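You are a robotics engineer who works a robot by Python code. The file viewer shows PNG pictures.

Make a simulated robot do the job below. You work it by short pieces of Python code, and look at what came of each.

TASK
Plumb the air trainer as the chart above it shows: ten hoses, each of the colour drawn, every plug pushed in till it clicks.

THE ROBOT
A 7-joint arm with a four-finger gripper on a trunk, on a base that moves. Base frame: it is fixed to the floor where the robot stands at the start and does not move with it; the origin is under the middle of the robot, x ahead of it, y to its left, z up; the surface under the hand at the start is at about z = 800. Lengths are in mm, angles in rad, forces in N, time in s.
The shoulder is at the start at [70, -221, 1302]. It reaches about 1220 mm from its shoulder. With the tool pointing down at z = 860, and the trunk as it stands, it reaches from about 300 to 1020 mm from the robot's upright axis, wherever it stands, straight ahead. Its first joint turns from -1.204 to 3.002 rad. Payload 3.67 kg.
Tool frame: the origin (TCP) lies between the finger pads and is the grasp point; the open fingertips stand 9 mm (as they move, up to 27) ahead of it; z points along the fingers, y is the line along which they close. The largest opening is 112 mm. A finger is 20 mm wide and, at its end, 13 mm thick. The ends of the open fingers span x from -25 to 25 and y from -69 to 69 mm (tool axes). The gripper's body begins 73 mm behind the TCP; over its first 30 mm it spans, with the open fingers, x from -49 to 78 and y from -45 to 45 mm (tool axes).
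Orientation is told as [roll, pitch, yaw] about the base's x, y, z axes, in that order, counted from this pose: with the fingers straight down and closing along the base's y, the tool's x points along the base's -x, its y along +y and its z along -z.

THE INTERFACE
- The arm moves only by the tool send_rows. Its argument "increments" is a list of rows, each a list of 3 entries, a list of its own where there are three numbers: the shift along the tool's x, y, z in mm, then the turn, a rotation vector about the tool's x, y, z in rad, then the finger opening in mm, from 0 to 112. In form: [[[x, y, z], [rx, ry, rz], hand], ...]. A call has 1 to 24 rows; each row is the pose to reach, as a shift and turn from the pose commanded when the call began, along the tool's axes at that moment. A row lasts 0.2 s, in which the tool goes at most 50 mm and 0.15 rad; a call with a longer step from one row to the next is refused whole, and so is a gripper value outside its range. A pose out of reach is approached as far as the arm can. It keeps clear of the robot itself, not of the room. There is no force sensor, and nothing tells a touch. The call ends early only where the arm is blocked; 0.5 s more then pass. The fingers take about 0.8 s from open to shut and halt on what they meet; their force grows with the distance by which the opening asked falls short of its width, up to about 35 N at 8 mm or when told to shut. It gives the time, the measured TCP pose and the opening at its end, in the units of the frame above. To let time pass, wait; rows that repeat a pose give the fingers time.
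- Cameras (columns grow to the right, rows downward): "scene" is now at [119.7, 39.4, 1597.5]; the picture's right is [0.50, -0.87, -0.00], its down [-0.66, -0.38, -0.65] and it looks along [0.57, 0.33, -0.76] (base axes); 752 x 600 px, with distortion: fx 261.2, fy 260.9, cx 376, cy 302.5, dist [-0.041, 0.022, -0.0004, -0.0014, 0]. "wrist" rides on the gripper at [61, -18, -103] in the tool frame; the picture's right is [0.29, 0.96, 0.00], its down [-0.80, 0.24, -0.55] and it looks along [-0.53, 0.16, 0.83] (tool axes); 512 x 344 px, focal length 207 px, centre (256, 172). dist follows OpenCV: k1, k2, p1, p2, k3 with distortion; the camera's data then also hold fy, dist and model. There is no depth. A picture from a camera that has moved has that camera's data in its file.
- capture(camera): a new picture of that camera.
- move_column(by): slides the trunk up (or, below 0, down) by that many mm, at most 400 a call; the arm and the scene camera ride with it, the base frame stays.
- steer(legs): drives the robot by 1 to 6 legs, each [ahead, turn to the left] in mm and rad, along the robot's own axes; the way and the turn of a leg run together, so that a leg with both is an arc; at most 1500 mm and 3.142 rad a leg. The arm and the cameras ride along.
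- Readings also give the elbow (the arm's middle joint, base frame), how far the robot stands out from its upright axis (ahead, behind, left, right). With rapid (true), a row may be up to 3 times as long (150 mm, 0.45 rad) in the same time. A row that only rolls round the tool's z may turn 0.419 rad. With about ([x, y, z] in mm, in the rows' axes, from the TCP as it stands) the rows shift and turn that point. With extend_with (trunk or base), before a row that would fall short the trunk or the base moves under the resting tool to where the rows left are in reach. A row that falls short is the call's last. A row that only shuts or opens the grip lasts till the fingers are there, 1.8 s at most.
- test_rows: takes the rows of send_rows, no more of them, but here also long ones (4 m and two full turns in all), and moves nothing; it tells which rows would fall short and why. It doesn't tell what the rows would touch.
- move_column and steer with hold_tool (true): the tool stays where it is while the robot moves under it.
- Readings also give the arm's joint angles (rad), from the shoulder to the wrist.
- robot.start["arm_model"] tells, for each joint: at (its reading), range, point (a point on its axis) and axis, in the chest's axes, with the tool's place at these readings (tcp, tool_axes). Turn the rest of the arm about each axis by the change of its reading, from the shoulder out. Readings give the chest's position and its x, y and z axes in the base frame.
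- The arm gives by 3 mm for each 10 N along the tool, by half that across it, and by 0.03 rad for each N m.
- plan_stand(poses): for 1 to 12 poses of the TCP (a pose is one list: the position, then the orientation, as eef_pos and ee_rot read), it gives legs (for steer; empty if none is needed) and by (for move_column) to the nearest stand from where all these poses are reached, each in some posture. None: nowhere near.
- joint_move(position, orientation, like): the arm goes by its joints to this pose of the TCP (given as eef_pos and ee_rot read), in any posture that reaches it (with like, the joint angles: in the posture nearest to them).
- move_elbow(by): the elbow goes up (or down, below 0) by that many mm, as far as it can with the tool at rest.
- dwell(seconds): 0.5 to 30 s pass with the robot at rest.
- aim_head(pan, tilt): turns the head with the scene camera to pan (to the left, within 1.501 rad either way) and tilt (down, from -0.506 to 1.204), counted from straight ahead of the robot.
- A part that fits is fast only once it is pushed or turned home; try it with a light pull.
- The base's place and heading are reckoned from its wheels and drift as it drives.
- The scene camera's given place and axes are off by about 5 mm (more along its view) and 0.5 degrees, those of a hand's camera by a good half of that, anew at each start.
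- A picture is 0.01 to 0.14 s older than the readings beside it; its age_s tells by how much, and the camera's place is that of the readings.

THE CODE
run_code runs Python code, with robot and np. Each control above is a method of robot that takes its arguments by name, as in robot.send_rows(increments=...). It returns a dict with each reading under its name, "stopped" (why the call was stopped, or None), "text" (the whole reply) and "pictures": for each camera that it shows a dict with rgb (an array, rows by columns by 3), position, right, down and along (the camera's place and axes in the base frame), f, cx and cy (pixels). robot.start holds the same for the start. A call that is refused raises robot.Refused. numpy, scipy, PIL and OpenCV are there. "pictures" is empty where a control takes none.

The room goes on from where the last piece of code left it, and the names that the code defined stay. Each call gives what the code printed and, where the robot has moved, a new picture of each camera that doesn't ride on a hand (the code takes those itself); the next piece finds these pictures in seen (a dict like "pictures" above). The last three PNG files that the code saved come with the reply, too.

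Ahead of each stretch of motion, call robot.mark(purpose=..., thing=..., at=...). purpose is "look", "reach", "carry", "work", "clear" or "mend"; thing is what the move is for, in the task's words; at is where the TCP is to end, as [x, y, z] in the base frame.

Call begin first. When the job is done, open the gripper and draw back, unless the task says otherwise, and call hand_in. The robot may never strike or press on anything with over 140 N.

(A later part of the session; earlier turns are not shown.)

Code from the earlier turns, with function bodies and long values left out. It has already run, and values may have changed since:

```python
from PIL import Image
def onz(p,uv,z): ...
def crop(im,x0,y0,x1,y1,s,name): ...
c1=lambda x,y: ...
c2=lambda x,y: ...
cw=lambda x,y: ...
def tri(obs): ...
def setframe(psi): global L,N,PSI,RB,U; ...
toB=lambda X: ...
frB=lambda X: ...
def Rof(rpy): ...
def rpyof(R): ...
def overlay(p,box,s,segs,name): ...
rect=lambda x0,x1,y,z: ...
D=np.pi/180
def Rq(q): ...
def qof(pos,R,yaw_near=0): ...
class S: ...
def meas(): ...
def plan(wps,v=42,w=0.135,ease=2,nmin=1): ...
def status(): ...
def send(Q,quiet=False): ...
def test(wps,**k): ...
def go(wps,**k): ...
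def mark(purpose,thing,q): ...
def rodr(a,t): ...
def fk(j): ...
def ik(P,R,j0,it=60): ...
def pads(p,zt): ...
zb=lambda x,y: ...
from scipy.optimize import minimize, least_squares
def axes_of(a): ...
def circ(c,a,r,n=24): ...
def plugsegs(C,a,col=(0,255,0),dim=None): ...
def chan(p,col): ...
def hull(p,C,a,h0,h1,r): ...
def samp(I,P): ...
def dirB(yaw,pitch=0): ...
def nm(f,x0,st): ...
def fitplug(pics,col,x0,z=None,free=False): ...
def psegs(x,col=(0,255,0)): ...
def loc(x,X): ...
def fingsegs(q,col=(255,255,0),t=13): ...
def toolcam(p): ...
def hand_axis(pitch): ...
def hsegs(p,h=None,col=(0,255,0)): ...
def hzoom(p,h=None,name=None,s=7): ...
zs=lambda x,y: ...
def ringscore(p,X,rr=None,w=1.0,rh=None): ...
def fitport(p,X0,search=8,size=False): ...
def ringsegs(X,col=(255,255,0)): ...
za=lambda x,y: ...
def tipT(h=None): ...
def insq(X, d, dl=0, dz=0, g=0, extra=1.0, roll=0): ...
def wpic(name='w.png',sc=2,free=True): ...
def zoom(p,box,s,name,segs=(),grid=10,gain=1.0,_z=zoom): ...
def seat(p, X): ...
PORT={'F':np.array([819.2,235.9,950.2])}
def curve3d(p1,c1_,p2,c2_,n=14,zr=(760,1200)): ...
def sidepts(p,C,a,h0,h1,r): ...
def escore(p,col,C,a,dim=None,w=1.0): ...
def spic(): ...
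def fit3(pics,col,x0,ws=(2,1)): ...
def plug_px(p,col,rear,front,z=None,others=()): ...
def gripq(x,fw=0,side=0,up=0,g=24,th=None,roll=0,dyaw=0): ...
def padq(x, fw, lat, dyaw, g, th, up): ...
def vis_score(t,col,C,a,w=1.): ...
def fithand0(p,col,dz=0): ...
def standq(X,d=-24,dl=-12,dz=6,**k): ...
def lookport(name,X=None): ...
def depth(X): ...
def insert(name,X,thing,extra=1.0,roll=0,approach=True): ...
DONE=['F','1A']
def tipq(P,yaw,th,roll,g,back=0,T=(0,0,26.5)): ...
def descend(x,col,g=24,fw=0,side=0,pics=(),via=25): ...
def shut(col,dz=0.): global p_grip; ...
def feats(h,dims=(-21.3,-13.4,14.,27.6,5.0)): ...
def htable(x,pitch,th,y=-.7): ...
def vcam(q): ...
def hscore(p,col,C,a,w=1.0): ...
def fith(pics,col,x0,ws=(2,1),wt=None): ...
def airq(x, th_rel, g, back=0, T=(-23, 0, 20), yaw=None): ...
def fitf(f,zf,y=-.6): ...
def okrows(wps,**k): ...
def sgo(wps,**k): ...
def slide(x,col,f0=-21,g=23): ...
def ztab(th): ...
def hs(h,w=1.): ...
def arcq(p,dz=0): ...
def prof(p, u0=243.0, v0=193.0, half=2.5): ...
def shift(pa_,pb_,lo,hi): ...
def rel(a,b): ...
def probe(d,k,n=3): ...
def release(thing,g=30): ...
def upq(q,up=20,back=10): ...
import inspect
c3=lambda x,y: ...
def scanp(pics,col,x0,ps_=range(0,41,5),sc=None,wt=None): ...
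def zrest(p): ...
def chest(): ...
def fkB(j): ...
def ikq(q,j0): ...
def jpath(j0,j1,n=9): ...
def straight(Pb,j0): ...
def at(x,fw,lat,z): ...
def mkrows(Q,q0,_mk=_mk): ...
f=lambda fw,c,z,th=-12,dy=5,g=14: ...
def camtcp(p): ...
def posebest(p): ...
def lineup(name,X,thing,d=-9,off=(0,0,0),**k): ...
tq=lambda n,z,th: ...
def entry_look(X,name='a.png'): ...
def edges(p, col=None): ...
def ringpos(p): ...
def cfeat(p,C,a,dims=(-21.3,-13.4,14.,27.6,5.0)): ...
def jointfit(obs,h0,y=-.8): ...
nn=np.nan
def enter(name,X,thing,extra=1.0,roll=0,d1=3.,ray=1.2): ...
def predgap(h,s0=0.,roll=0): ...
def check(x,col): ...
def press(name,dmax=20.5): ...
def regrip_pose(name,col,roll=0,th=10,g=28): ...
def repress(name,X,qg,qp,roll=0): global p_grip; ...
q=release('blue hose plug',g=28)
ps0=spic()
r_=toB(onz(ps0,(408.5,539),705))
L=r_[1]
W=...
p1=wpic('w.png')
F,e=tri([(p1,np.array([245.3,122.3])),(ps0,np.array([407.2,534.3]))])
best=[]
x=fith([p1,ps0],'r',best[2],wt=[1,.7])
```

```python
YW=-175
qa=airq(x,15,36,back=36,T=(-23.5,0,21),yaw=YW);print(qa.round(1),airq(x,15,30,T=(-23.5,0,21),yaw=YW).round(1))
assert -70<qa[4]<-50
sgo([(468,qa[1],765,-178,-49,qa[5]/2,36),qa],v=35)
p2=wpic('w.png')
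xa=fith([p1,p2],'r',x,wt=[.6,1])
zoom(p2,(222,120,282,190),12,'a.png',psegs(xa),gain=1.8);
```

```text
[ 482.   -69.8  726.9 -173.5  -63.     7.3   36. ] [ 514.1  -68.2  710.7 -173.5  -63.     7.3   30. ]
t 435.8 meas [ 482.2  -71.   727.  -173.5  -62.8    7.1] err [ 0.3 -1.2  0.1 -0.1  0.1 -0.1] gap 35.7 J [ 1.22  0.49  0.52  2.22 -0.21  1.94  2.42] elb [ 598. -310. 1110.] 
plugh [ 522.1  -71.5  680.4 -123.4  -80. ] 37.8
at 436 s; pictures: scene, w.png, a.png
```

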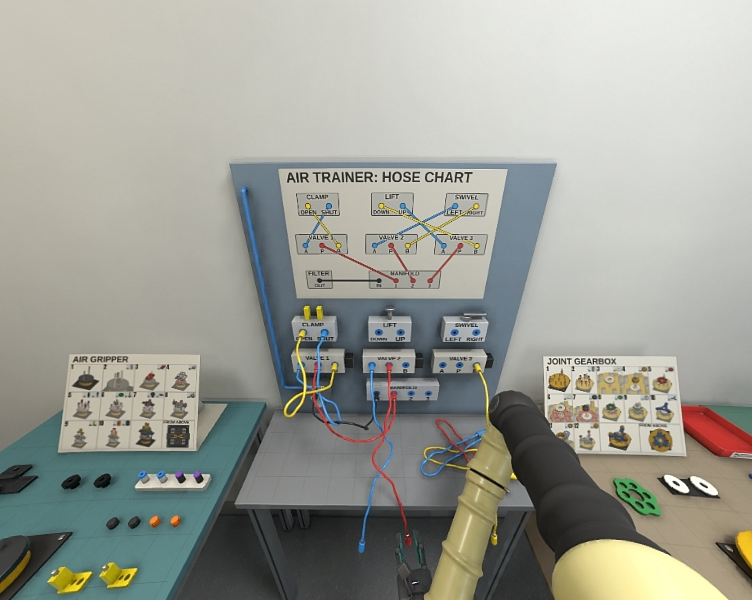

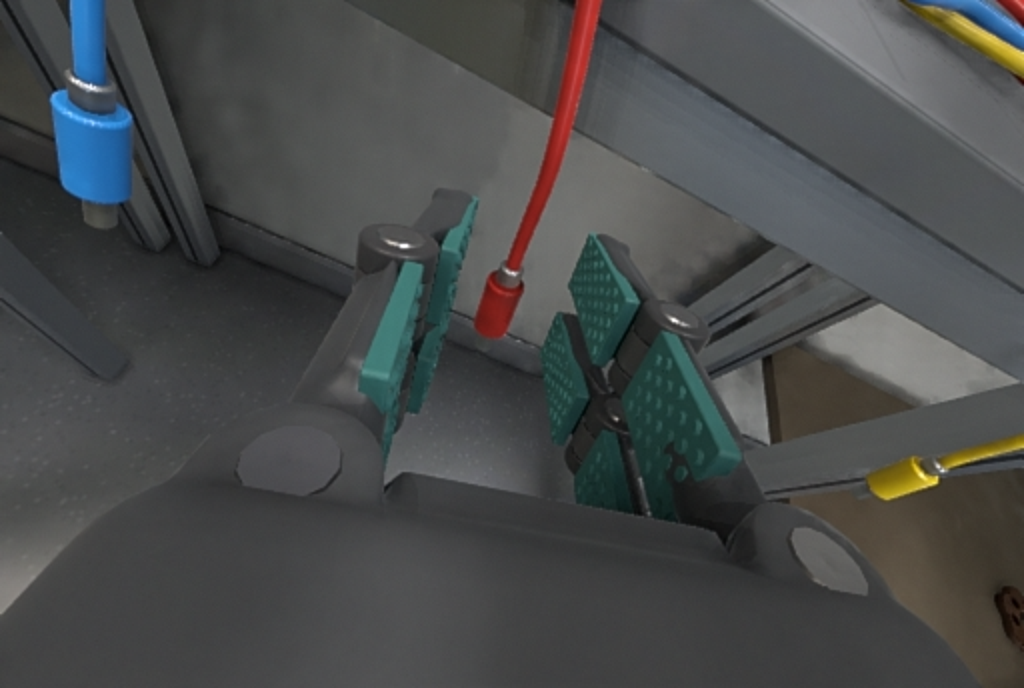

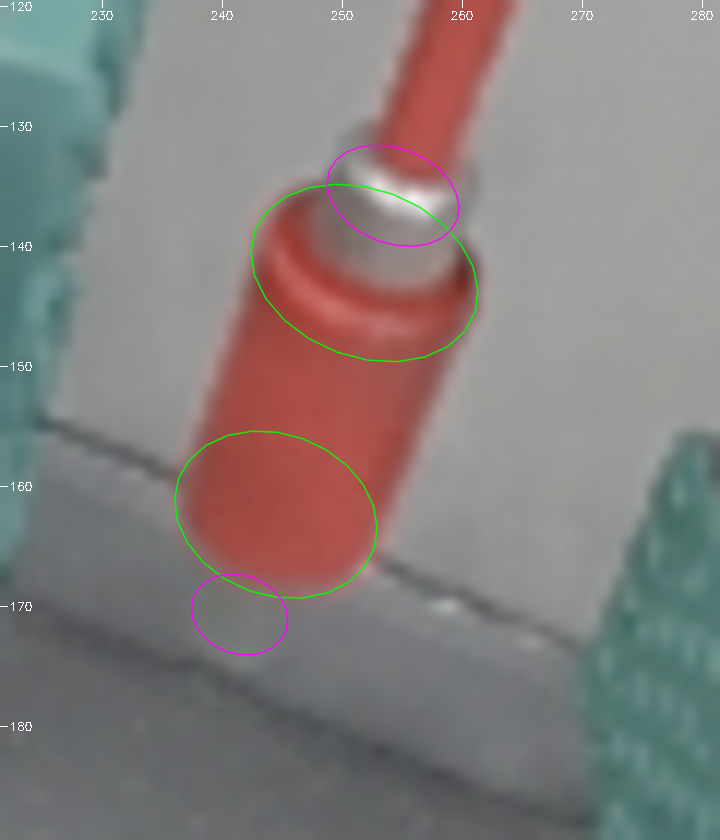

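```python
def tailfit(obs,x0):
    # edges give distance and pitch; the outline fit gives the sideways place and lean
    pl=obs[-1][0];c=pl['R'].T@(frB(x0[:3])-pl['tcp']);b=pl['R'].T@dirB(x0[3],x0[4]);off=np.array([.2,.4,-.7,.2,-.1])
    def mk(v):
        a=hand_axis(v[2])*np.sqrt(1-b[1]**2)+[0,b[1],0];return pl['tcp']+pl['R']@np.array([v[0],c[1],v[1]]),pl['R']@a
    def res(v):
        C,a=mk(v);out=[]
        for p,f in obs: f=np.array(f,float);out+=list((cfeat(p,C,a)-off-f)[~np.isnan(f)])
        return out
    r=least_squares(res,[c[0],c[2],15]);C,a=mk(r.x);a=toB(a);o=np.r_[toB(C),np.arctan2(a[1],a[0])/D,np.arcsin(a[2])/D]
    print('in tool',r.x.round(1),np.round(r.fun,1),'->',o.round(1));return o
x=tailfit([(p1,[124.3,nn,130.8,139.8,nn]),(p2,[136.2,143.7,148.2,168.7,174.5])],xa)
qg=airq(x,14,30,T=(-23,-.3,21.5),yaw=YW);print(qg.round(1))
assert np.linalg.norm(qg[:3]-S.q[:3])<50
sgo([airq(x,14,34,back=18,T=(-23,-.3,21.5),yaw=YW),qg],v=20,ease=1)
p3=wpic('w.png',free=False);print((p3['R'].T@(frB(x[:3])-p3['tcp'])).round(1))
zoom(p3,(220,140,280,215),11,'a.png',psegs(x),gain=1.8);
```

```text
in tool [-22.6  56.9  14.6] [ 0.1  0.2 -0.4  0.4  0.1 -0.7 -0.   0.3] -> [ 522.7  -71.2  681.5 -142.2  -75.4]
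[ 513.4  -68.6  711.5 -173.3  -63.5    7.7   30. ]
t 436.9 meas [ 512.8  -69.3  711.1 -173.2  -63.4    7.6] err [-0.6 -0.7 -0.4  0.1  0.1 -0.1] gap 30.1 J [ 1.25  0.49  0.52  2.15 -0.2   1.87  2.43] elb [ 601. -309. 1122.] 
[-23.   -1.   21.8]
at 437 s; pictures: scene, w.png, a.png
```

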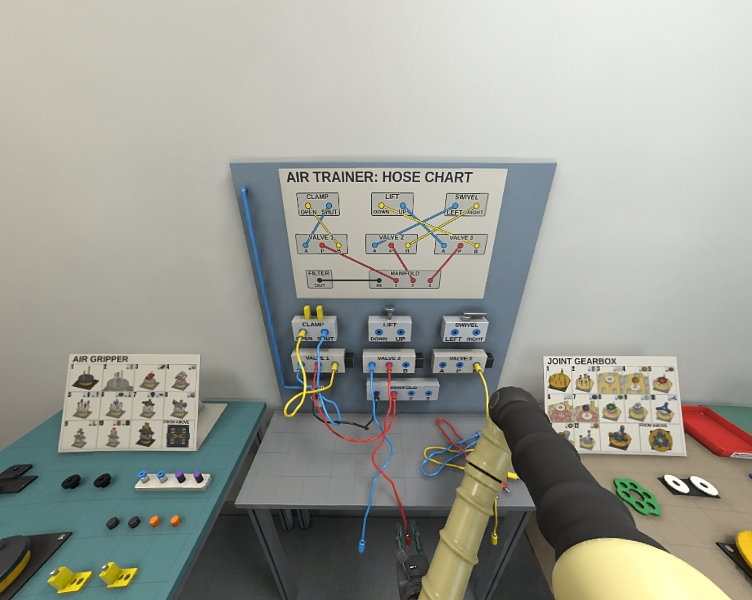

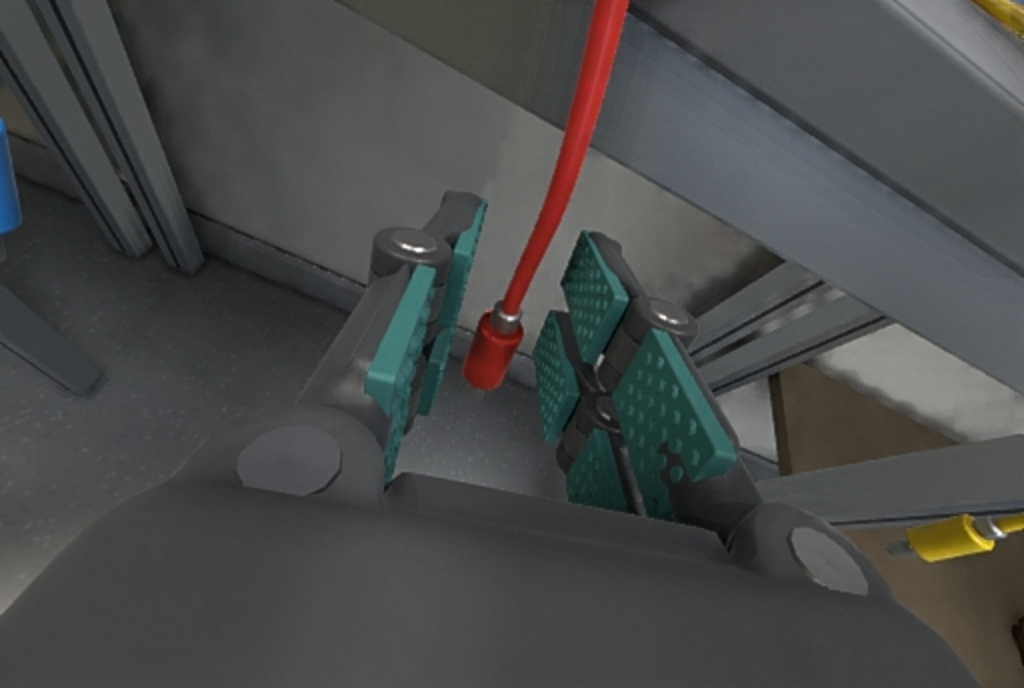

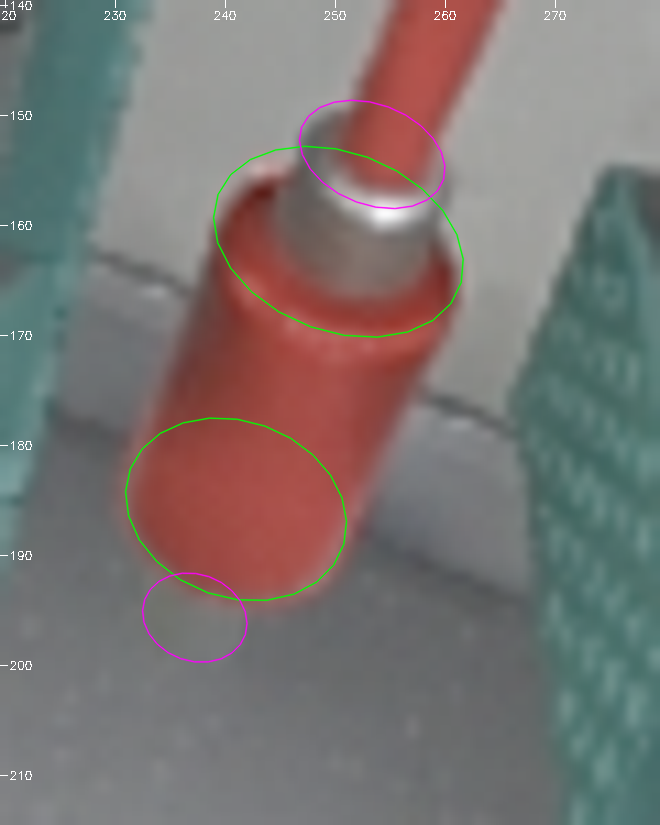

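```python
send([np.r_[S.q,0]]);p_grip=wpic(None,free=False);S.col='r'
zoom(p_grip,(220,140,280,215),11,'a.png',gain=2.0);
```

```text
t 437.4 meas [ 512.9  -69.7  710.9 -173.2  -63.4    7.6] err [-0.5 -1.1 -0.6  0.1  0.1 -0.1] gap 15.2 J [ 1.25  0.49  0.52  2.15 -0.2   1.87  2.43] elb [ 601. -309. 1122.]
at 437 s; pictures: scene, a.png
```

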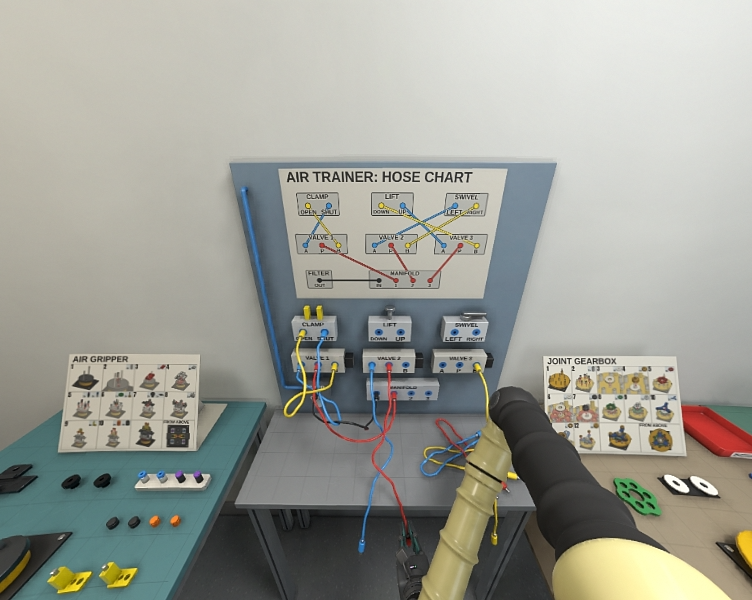

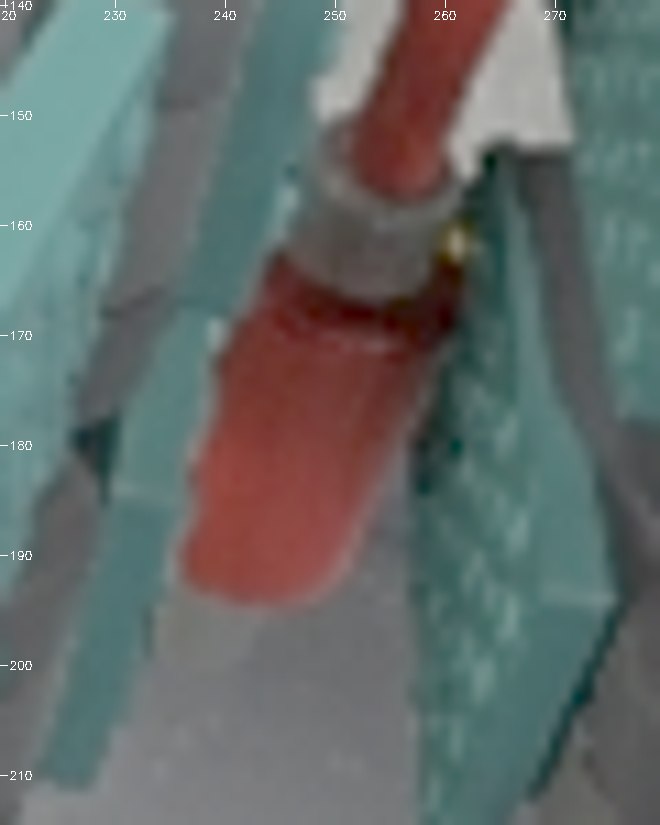

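```python
fitf([158.3,167,172,194.7,200.3],lambda x,p_:20.8)
X=PORT['M2'];qs=standq(X,dl=-9,dz=4,extra=.5);print(qs.round(1))
W=[(496,-69,745,-174,-60,6,0),(486,-80,808,-174,-36,3,0),(503,-112,880,-160,-12,0,0),(550,-155,975,-115,2,0,0),(595,-170,1020,-65,8,0,0),(668,-138,998,-20,qs[4],0,0),qs]
mark('carry','red hose plug to manifold 2',qs)
sgo(W,v=44)
p,X2,X3=lookport('M2');print((camtcp(p)-S.q[:3]).round(1))
```

```text
hand [-22.5  -0.6  20.8  12.9] [ 0.5 -0.1 -0.6 -0.   0.1] tip [-49.8  -0.6  27.1]
[ 742.8 -103.1  969.2    0.3   13.4    0.     0. ]
t 444.5 meas [ 741.9 -102.3  968.2    0.2   13.6   -0.3] err [-0.8  0.8 -1.  -0.1  0.2 -0.3] gap 15.7 J [ 2.28  0.55  0.3   2.05  1.52  0.58 -1.64] elb [ 542. -355. 1563.] 
M2 prior [821.5 -94.4 950.4] on face [821.5 -95.2 950.5] on row [821.7 -95.2 950.4] score 82
hand shift [ 0.9 -0.1 -2.8] 24
[-3.8  0.4 -0.3]
at 445 s; pictures: scene, w.png, a.png
```

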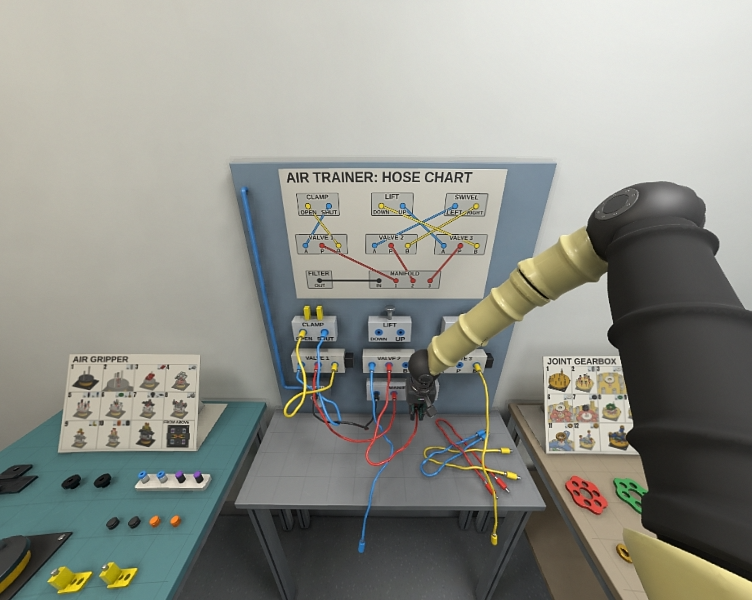

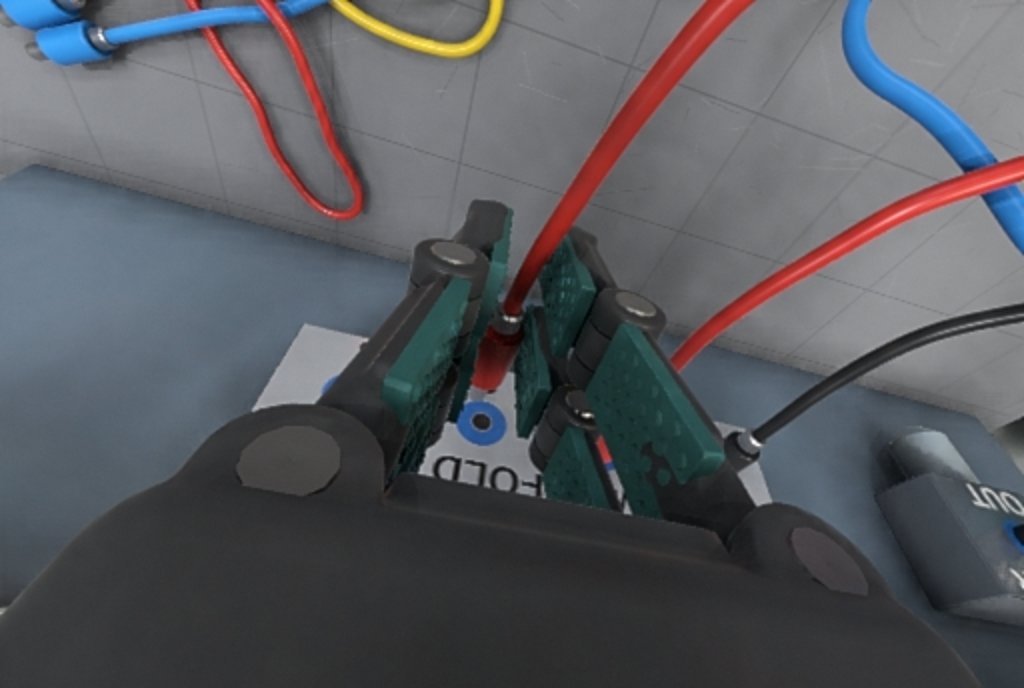

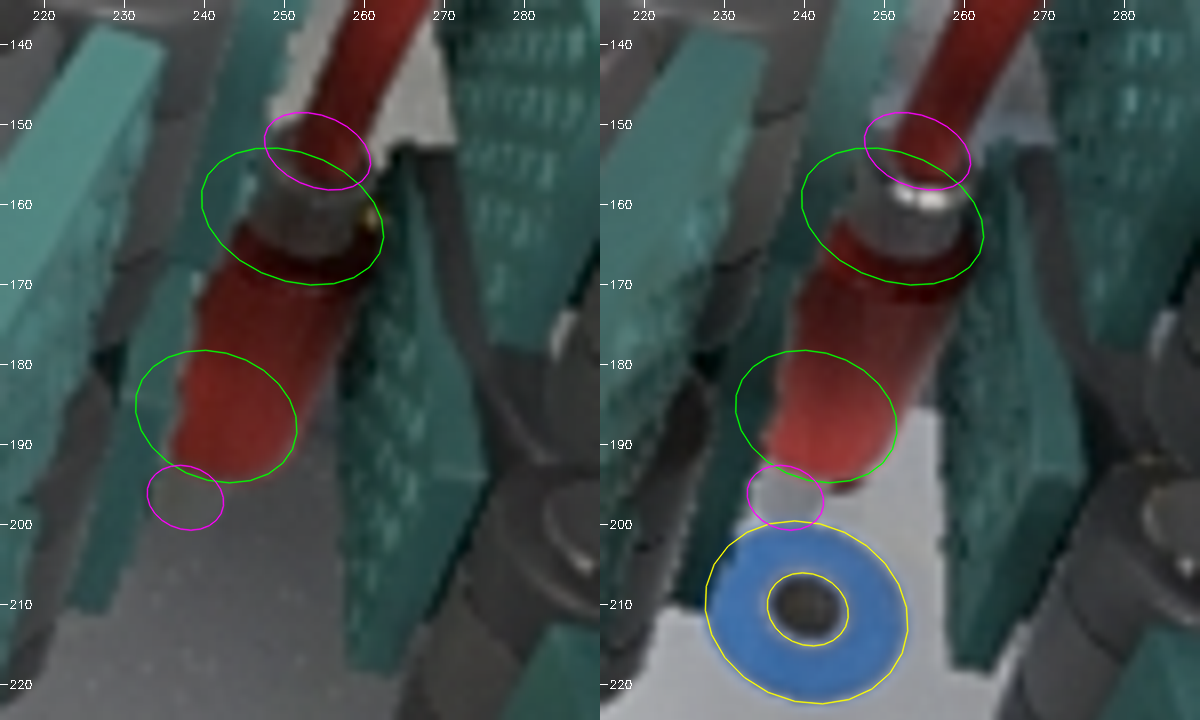

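```python
p=enter('M2',np.array([822.3,-95.1,950.2]),'red hose plug into manifold 2',extra=.5,ray=.8,d1=3.5)
```

```text
ring on axis at depth 3.0 miss px [1.3 0.5] score 17 seat (np.float64(1.9), np.float64(30.7)) arm depth [2.5 0.3 0. ] cam [2.  1.  0.4] tilt err -0.11
at 447 s; pictures: scene, a.png
```

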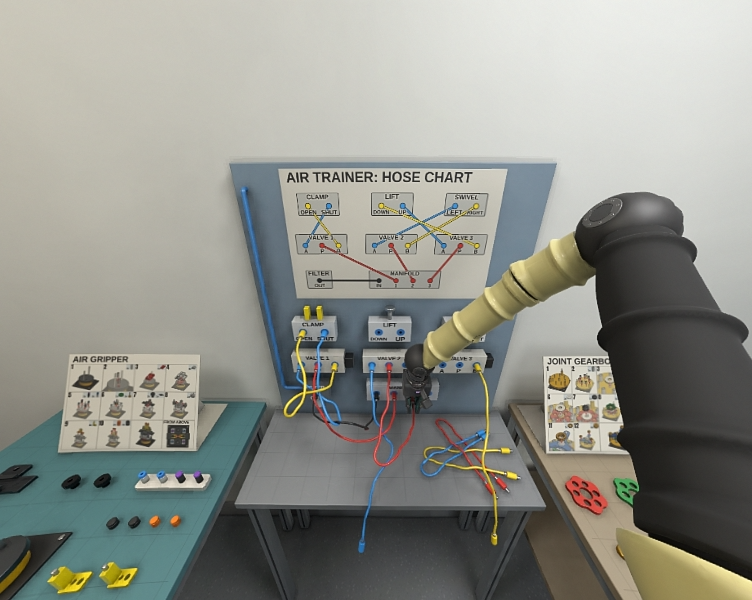

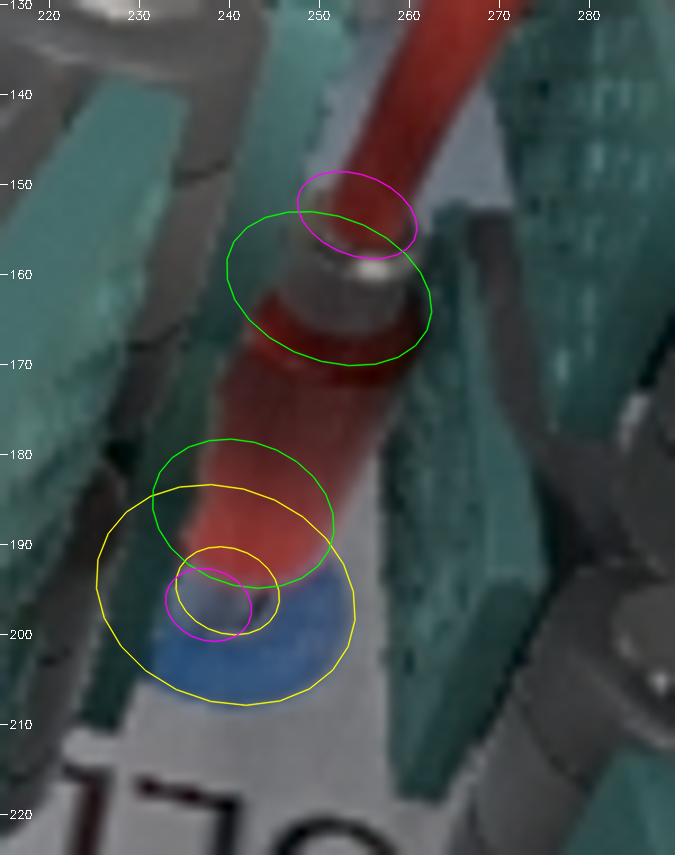

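```python
S.X=S.X+[0,1.0,0];X=S.X;k=S.k
send([insq(X,d,**k) for d in(3.5,5,6.5,6.5)],quiet=True);p=entry_look(X)
```

```text
ring on axis at depth 9.3 miss px [1.3 0.5] score 22 seat (np.float64(2.7), np.float64(31.2)) arm depth [ 4.3 -1.3 -2.1] cam [ 3.2  0.2 -0.3] tilt err -0.46
at 447 s; pictures: scene, a.png
```

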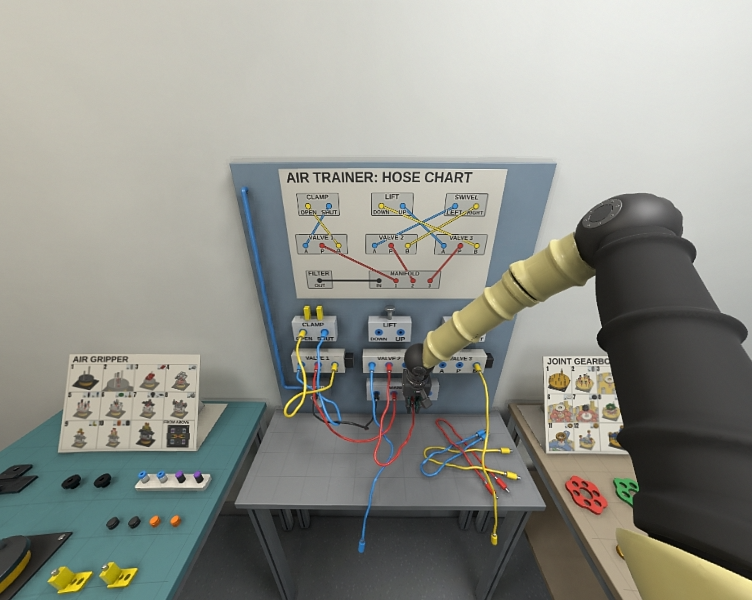

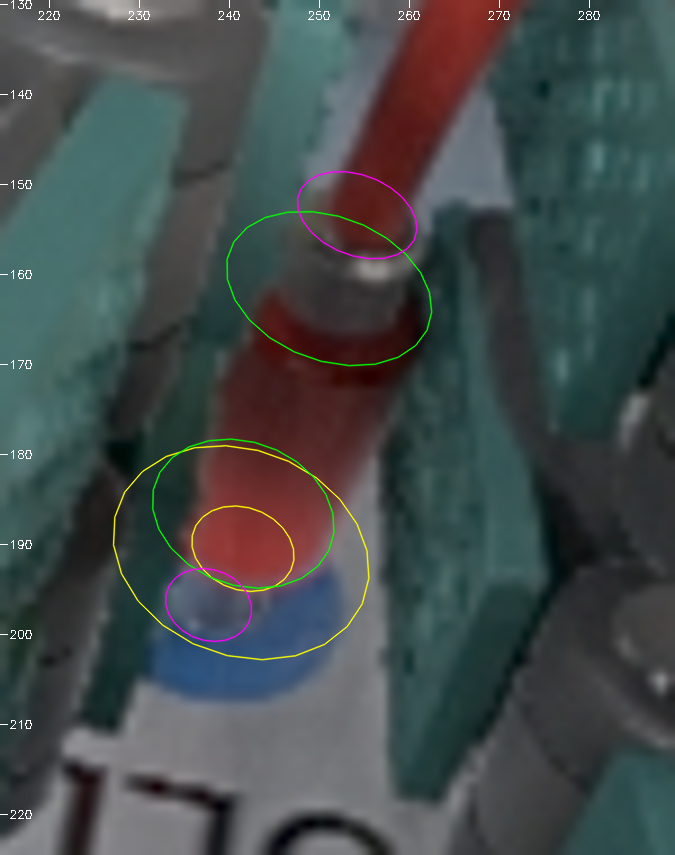

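```python
mark('mend','red hose plug into manifold 2',insq(X,12.5,**k))
X0=X.copy();S.X=X=X0+[1.5,-.2,-1.6]
send([insq(X0,2.5,**k),insq(X0,0,**k),insq(X,-1.5,**k),insq(X,1,**k),insq(X,3.5,**k),insq(X,4.5,**k),insq(X,4.5,**k)],quiet=True);p=entry_look(X)
```

```text
ring on axis at depth 4.0 miss px [0.6 0.3] score 18 seat (np.float64(3.3), np.float64(31.2)) arm depth [3.6 0.1 0.3] cam [ 2.8 -0.1  1. ] tilt err -0.06
at 449 s; pictures: scene, a.png
```

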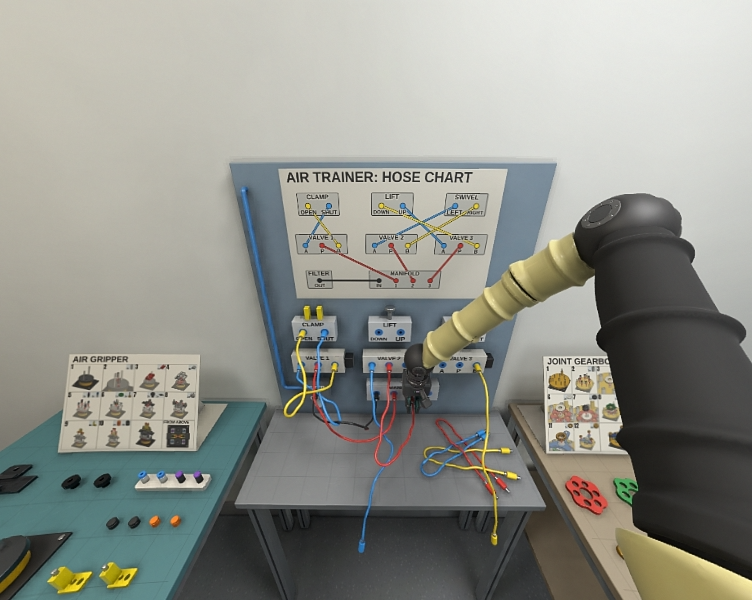

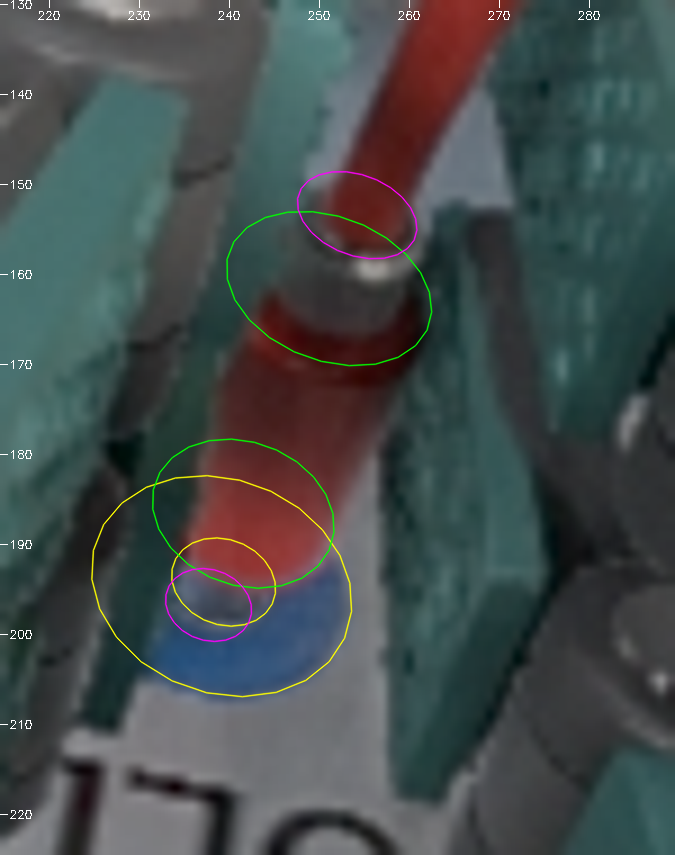

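```python
def slidein(name,d0):
    X,k=S.X,S.k;s0=seat(S.pics[-1],X)[0]
    send([insq(X,d,**k) for d in(d0+1.7,d0+3.5,d0+3.5)],quiet=True);p=wpic(None,free=False);s1=seat(p,X)[0]
    print('seat',s0,'->',s1,'arm',depth(X).round(1),'tilt err',round((meas()-S.q)[4],2))
    if s1-s0>1.9: return press(name,d0=d0+3.5)
    entry_look(X);return False
src=inspect.getsource(press).replace("def press(name,dmax=20.5):","def press(name,dmax=20.5,d0=3.5):").replace("for d in(6.5,10,13.5,17,dmax,dmax,dmax)","for d in[v for v in(6.5,10,13.5,17) if v>d0+1]+[dmax]*3")
exec(src)
ok=slidein('M2',4.5)
```

```text
seat 3.3 -> 6.4 arm [ 7.2  1.  -0.7] tilt err 0.06
pressed: tip at [14.6  0.5  0.4] seat 13.4 edges [ 8.28 13.07  4.79] tilt err -0.3
more: tip at [14.6  1.   0.5] edges [ 8.26 13.12  4.86] tilt err -0.5
pulled to 12.9 : tip at [14.2  0.4 -0.1] edges [ 8.31 13.22  4.91] moved px 0.05
HOLDS port est [825.7 -93.7 948.8]
at 453 s; pictures: scene, a.png
```

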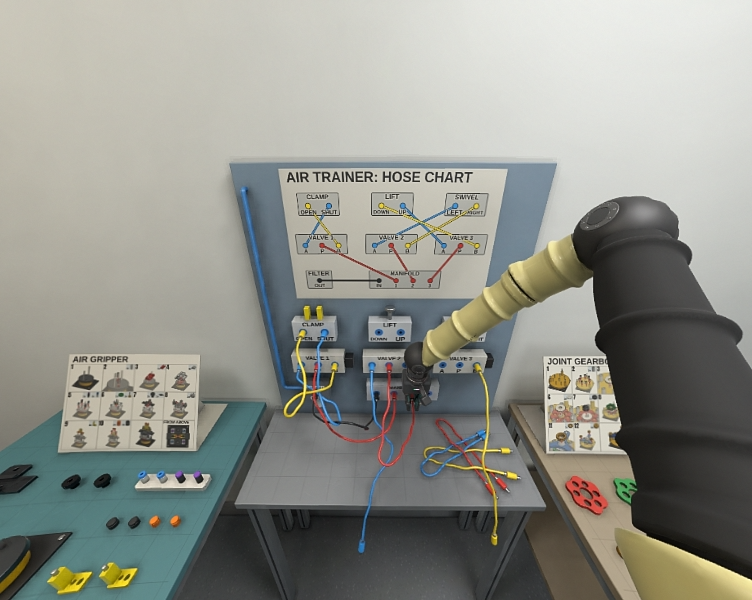

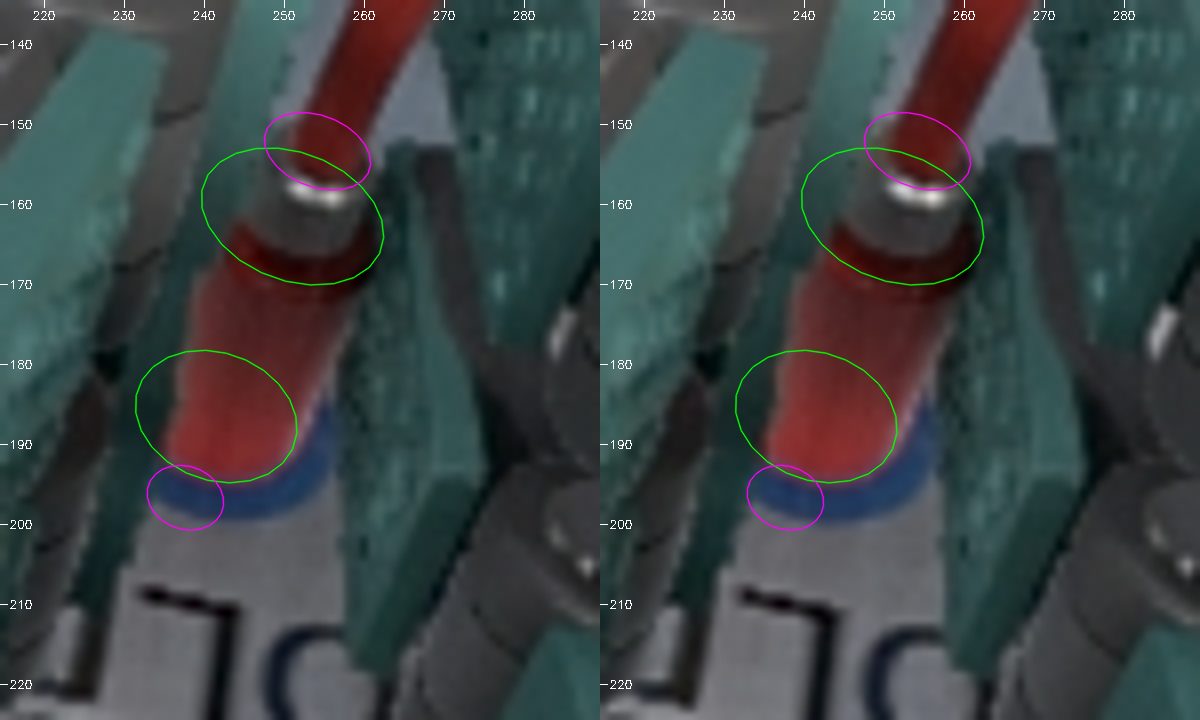

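```python
DONE.append('M2') if isinstance(DONE,list) else DONE.add('M2')
q=release('red hose plug',g=28)
ps=spic()
r3a=plug_px(ps,'r',(486,485),(491,494));r3b=plug_px(ps,'r',(497.5,479),(504.5,486.5))
for x in(r3a,r3b): x[3]=x[3]%360-360
zoom(ps,(410,410,530,525),9,'s.png',psegs(r3a)+psegs(r3b),gain=1.15)
qh=gripq(r3a,up=55,g=24,side=-62);print(qh.round(1),gripq(r3a).round(1))
mark('reach','third red hose, plug',gripq(r3a))
sgo([upq(q,up=30),(720,-135,1025,-25,12,0,28),(655,-200,1010,-90,8,0,24),(625,-228,950,-140,7,0,24),qh],v=46,w=.145)
p1=wpic('w.png',sc=2)
```

```text
plug [ 590.4 -317.5  808.  -152.5    0. ] score 53.0
plug [ 605.3 -355.4  808.  -148.     0. ] score 73.8
[ 586.4 -249.7  884.3 -152.5    7.     0.    24. ] [ 615.1 -304.7  829.3 -152.5    7.     0.    24. ]
t 458.3 meas [ 586.  -248.3  884.4 -152.5    7.2    0.1] err [-0.4  1.5  0.1  0.   0.2  0.1] gap 24.0 J [ 2.27  0.41 -0.13  2.19  2.05  0.26  0.47] elb [ 551. -305. 1581.]
at 459 s; pictures: scene, s.png, w.png
```

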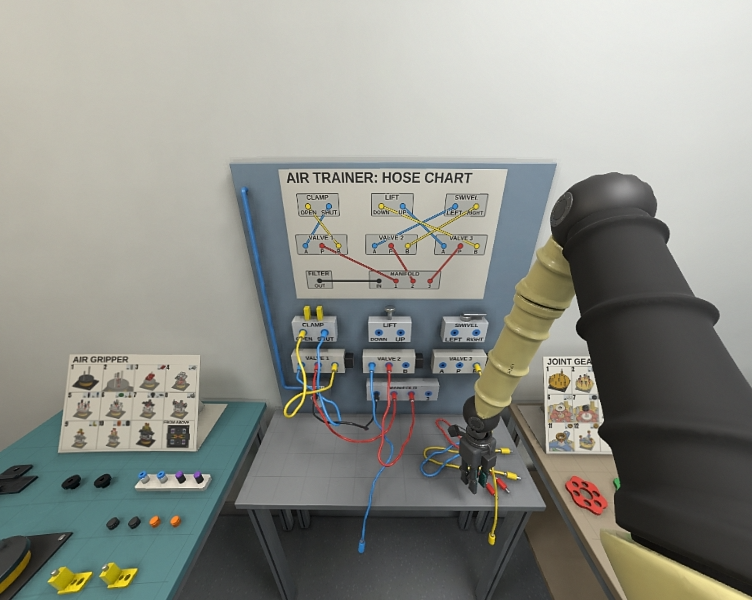

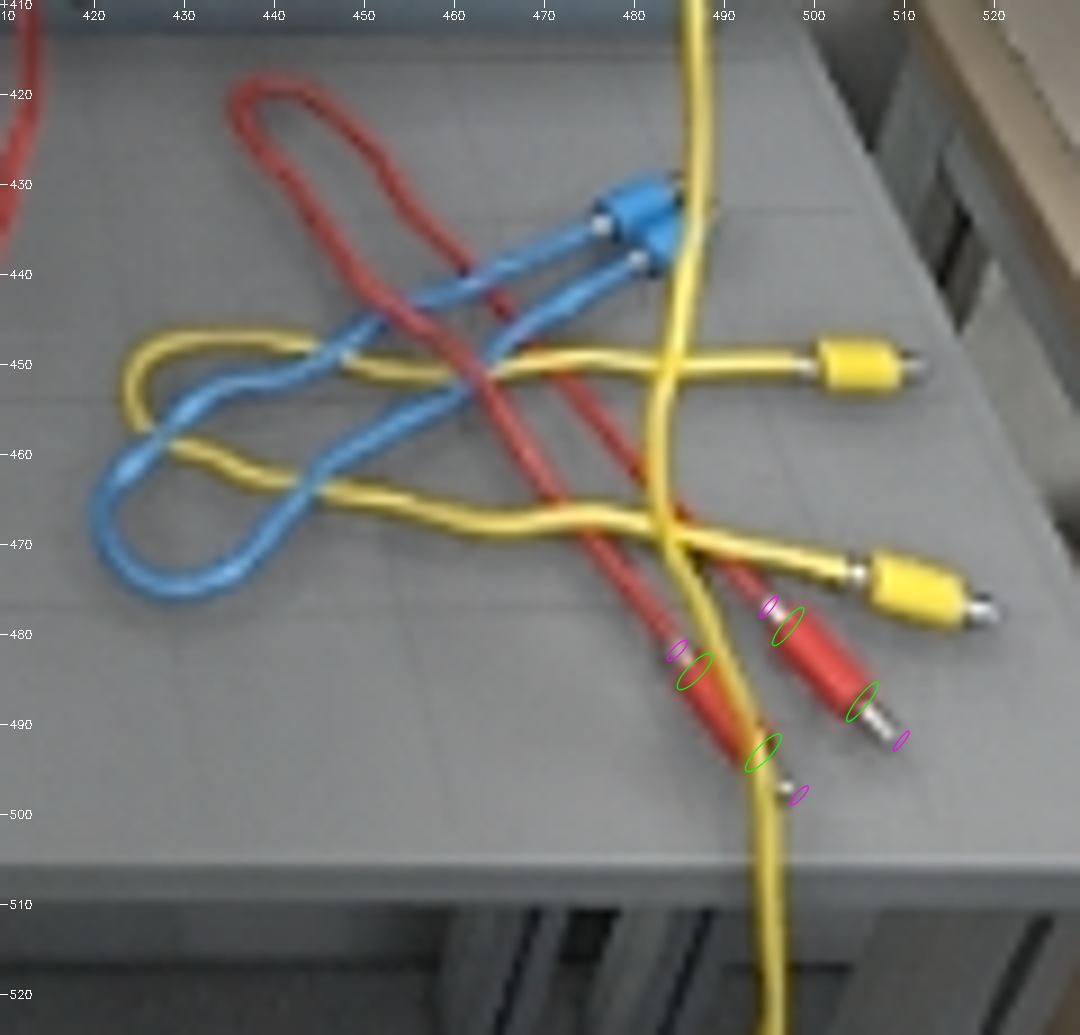

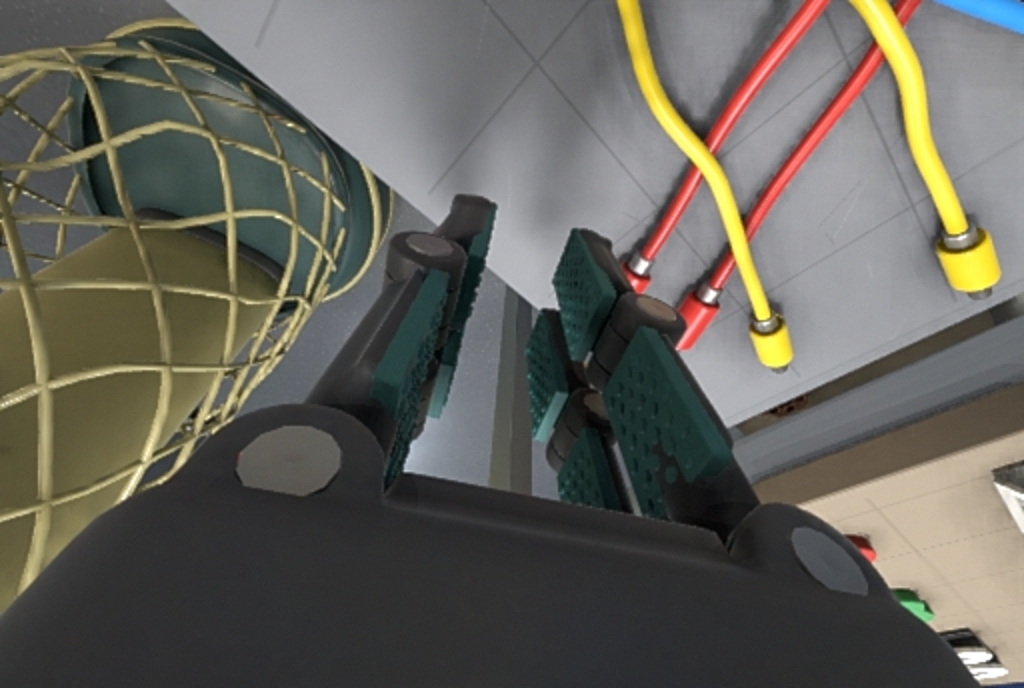

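```python
print(loc(r3a,onz(p1,cw(638,267),808)).round(1),[loc(r3a,onz(p1,cw(*u),811)).round()[:2] for u in[(660,108),(705,160),(728,205),(740,240),(760,305)]])
x=r3a.copy();f_=onz(p1,cw(638,267),808);x[:2]=toB(f_)[:2]+17.5*np.array([np.cos(x[3]*D),np.sin(x[3]*D)]);print(x.round(1))
sgo([gripq(x,up=32,side=-25,fw=3,g=23),gripq(x,up=22,fw=3,g=23)],v=25,ease=1)
p2=wpic('w.png',sc=2);r3a=fitplug([p2],'r',x[[0,1,3]])
zoom(p2,(200,60,330,230),6,'a.png',psegs(r3a)+fingsegs(gripq(r3a,g=22),(255,0,255)),gain=1.3);
```

```text
[-22.6  -3.3   0. ] [array([-84., -27.]), array([-73.,  -2.]), array([-61.,  16.]), array([-49.,  31.]), array([-23.,  60.])]
[ 593.4 -312.3  808.  -152.5    0. ]
t 460.7 meas [ 615.1 -298.9  851.5 -152.2    7.4    0. ] err [-0.2  1.9  0.2  0.3  0.4  0. ] gap 23.0 J [ 2.22  0.54 -0.13  2.08  2.02  0.33  0.37] elb [ 556. -364. 1538.] 
plug [ 595.8 -310.3  808.  -156.3    0. ] score 57.9
at 462 s; pictures: scene, w.png, a.png
```

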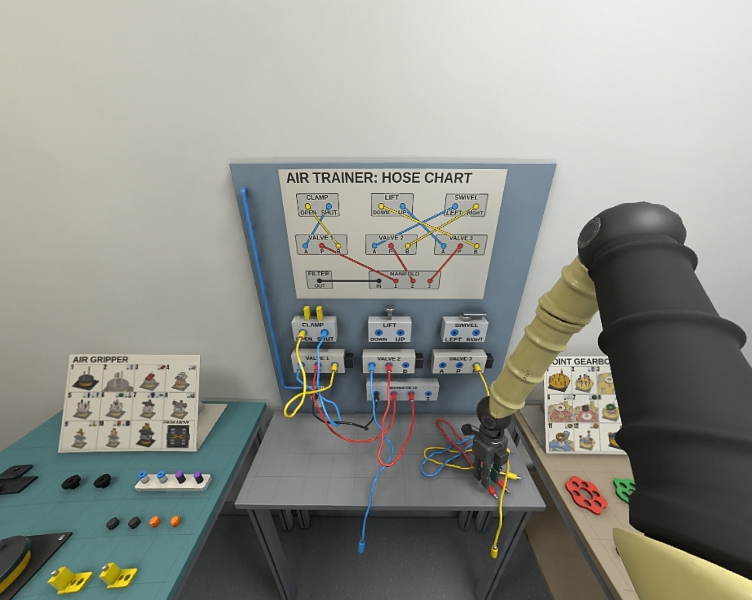

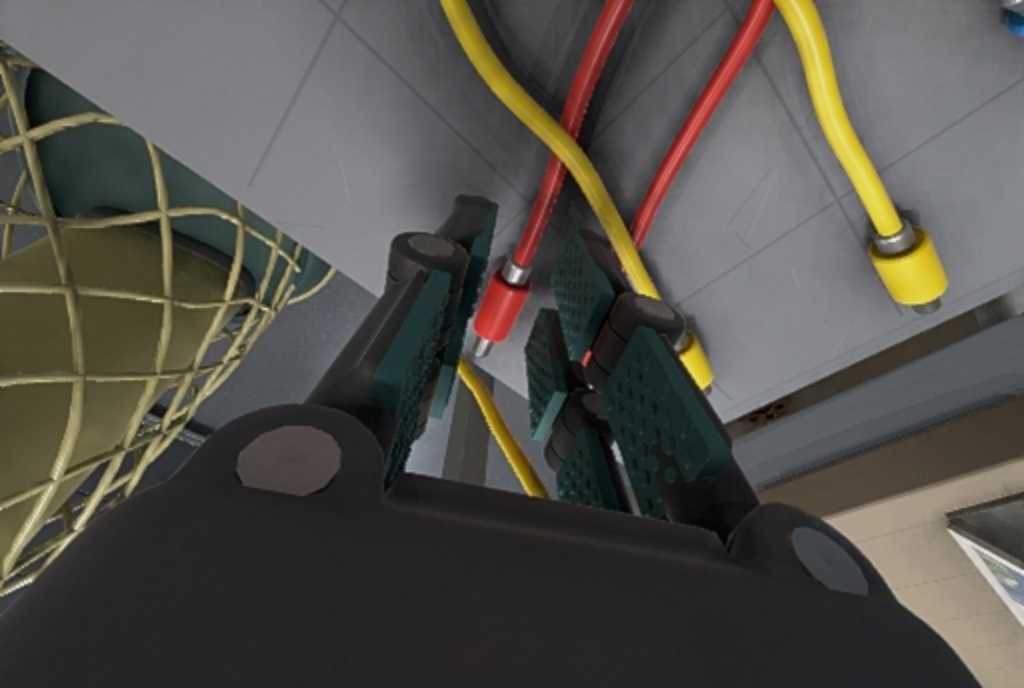

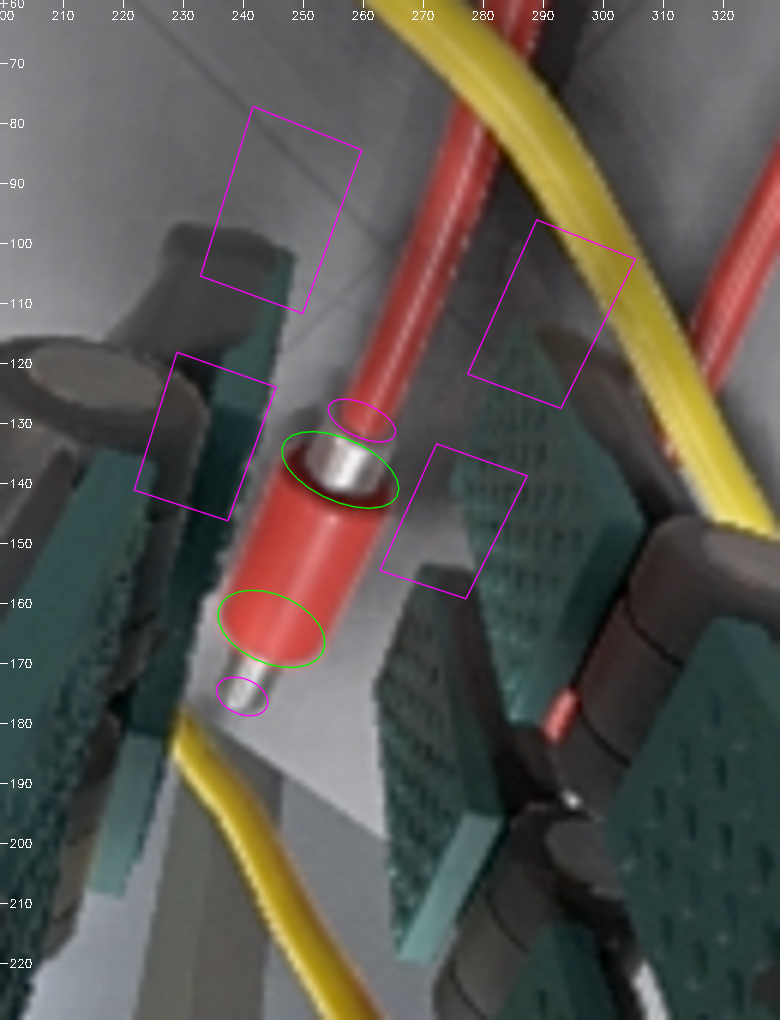

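```python
x=r3a.copy();x[3]=-155
send([gripq(x,fw=7,up=13,g=22),gripq(x,fw=7,up=3,g=22),gripq(x,fw=4,up=.3,g=22),gripq(x,fw=.5,up=-.5,g=22),gripq(x,fw=0,up=-.7,g=22)])
x2,t=check(x,'r')
if abs(t[0]+24)<2.3 and t[2]<26:
    shut('r');zoom(p_grip,(220,140,280,215),11,'b.png',gain=1.4)
```

```text
t 463.8 meas [ 620.1 -297.7  830.  -155.1    7.2    0.3] err [-0.9  0.8  1.4 -0.1  0.2  0.3] gap 22.5 J [ 2.16  0.53 -0.12  2.04  2.03  0.3   0.42] elb [ 569. -357. 1519.] 
plug [ 597.  -310.3  808.  -154.9    0. ] score 59.2
in tool [-23.7   2.   25.8] dyaw 0.2
t 465.8 meas [ 620.9 -297.9  828.7 -155.1    7.2    0.3] err [-0.1  0.7  0.1 -0.1  0.2  0.3] gap 15.7 J [ 2.16  0.52 -0.12  2.04  2.05  0.29  0.41] elb [ 570. -353. 1519.] 
in hand [-23.6  -1.   24.6   7.2] 53.0
at 466 s; pictures: scene, w.png, a.png, b.png
```

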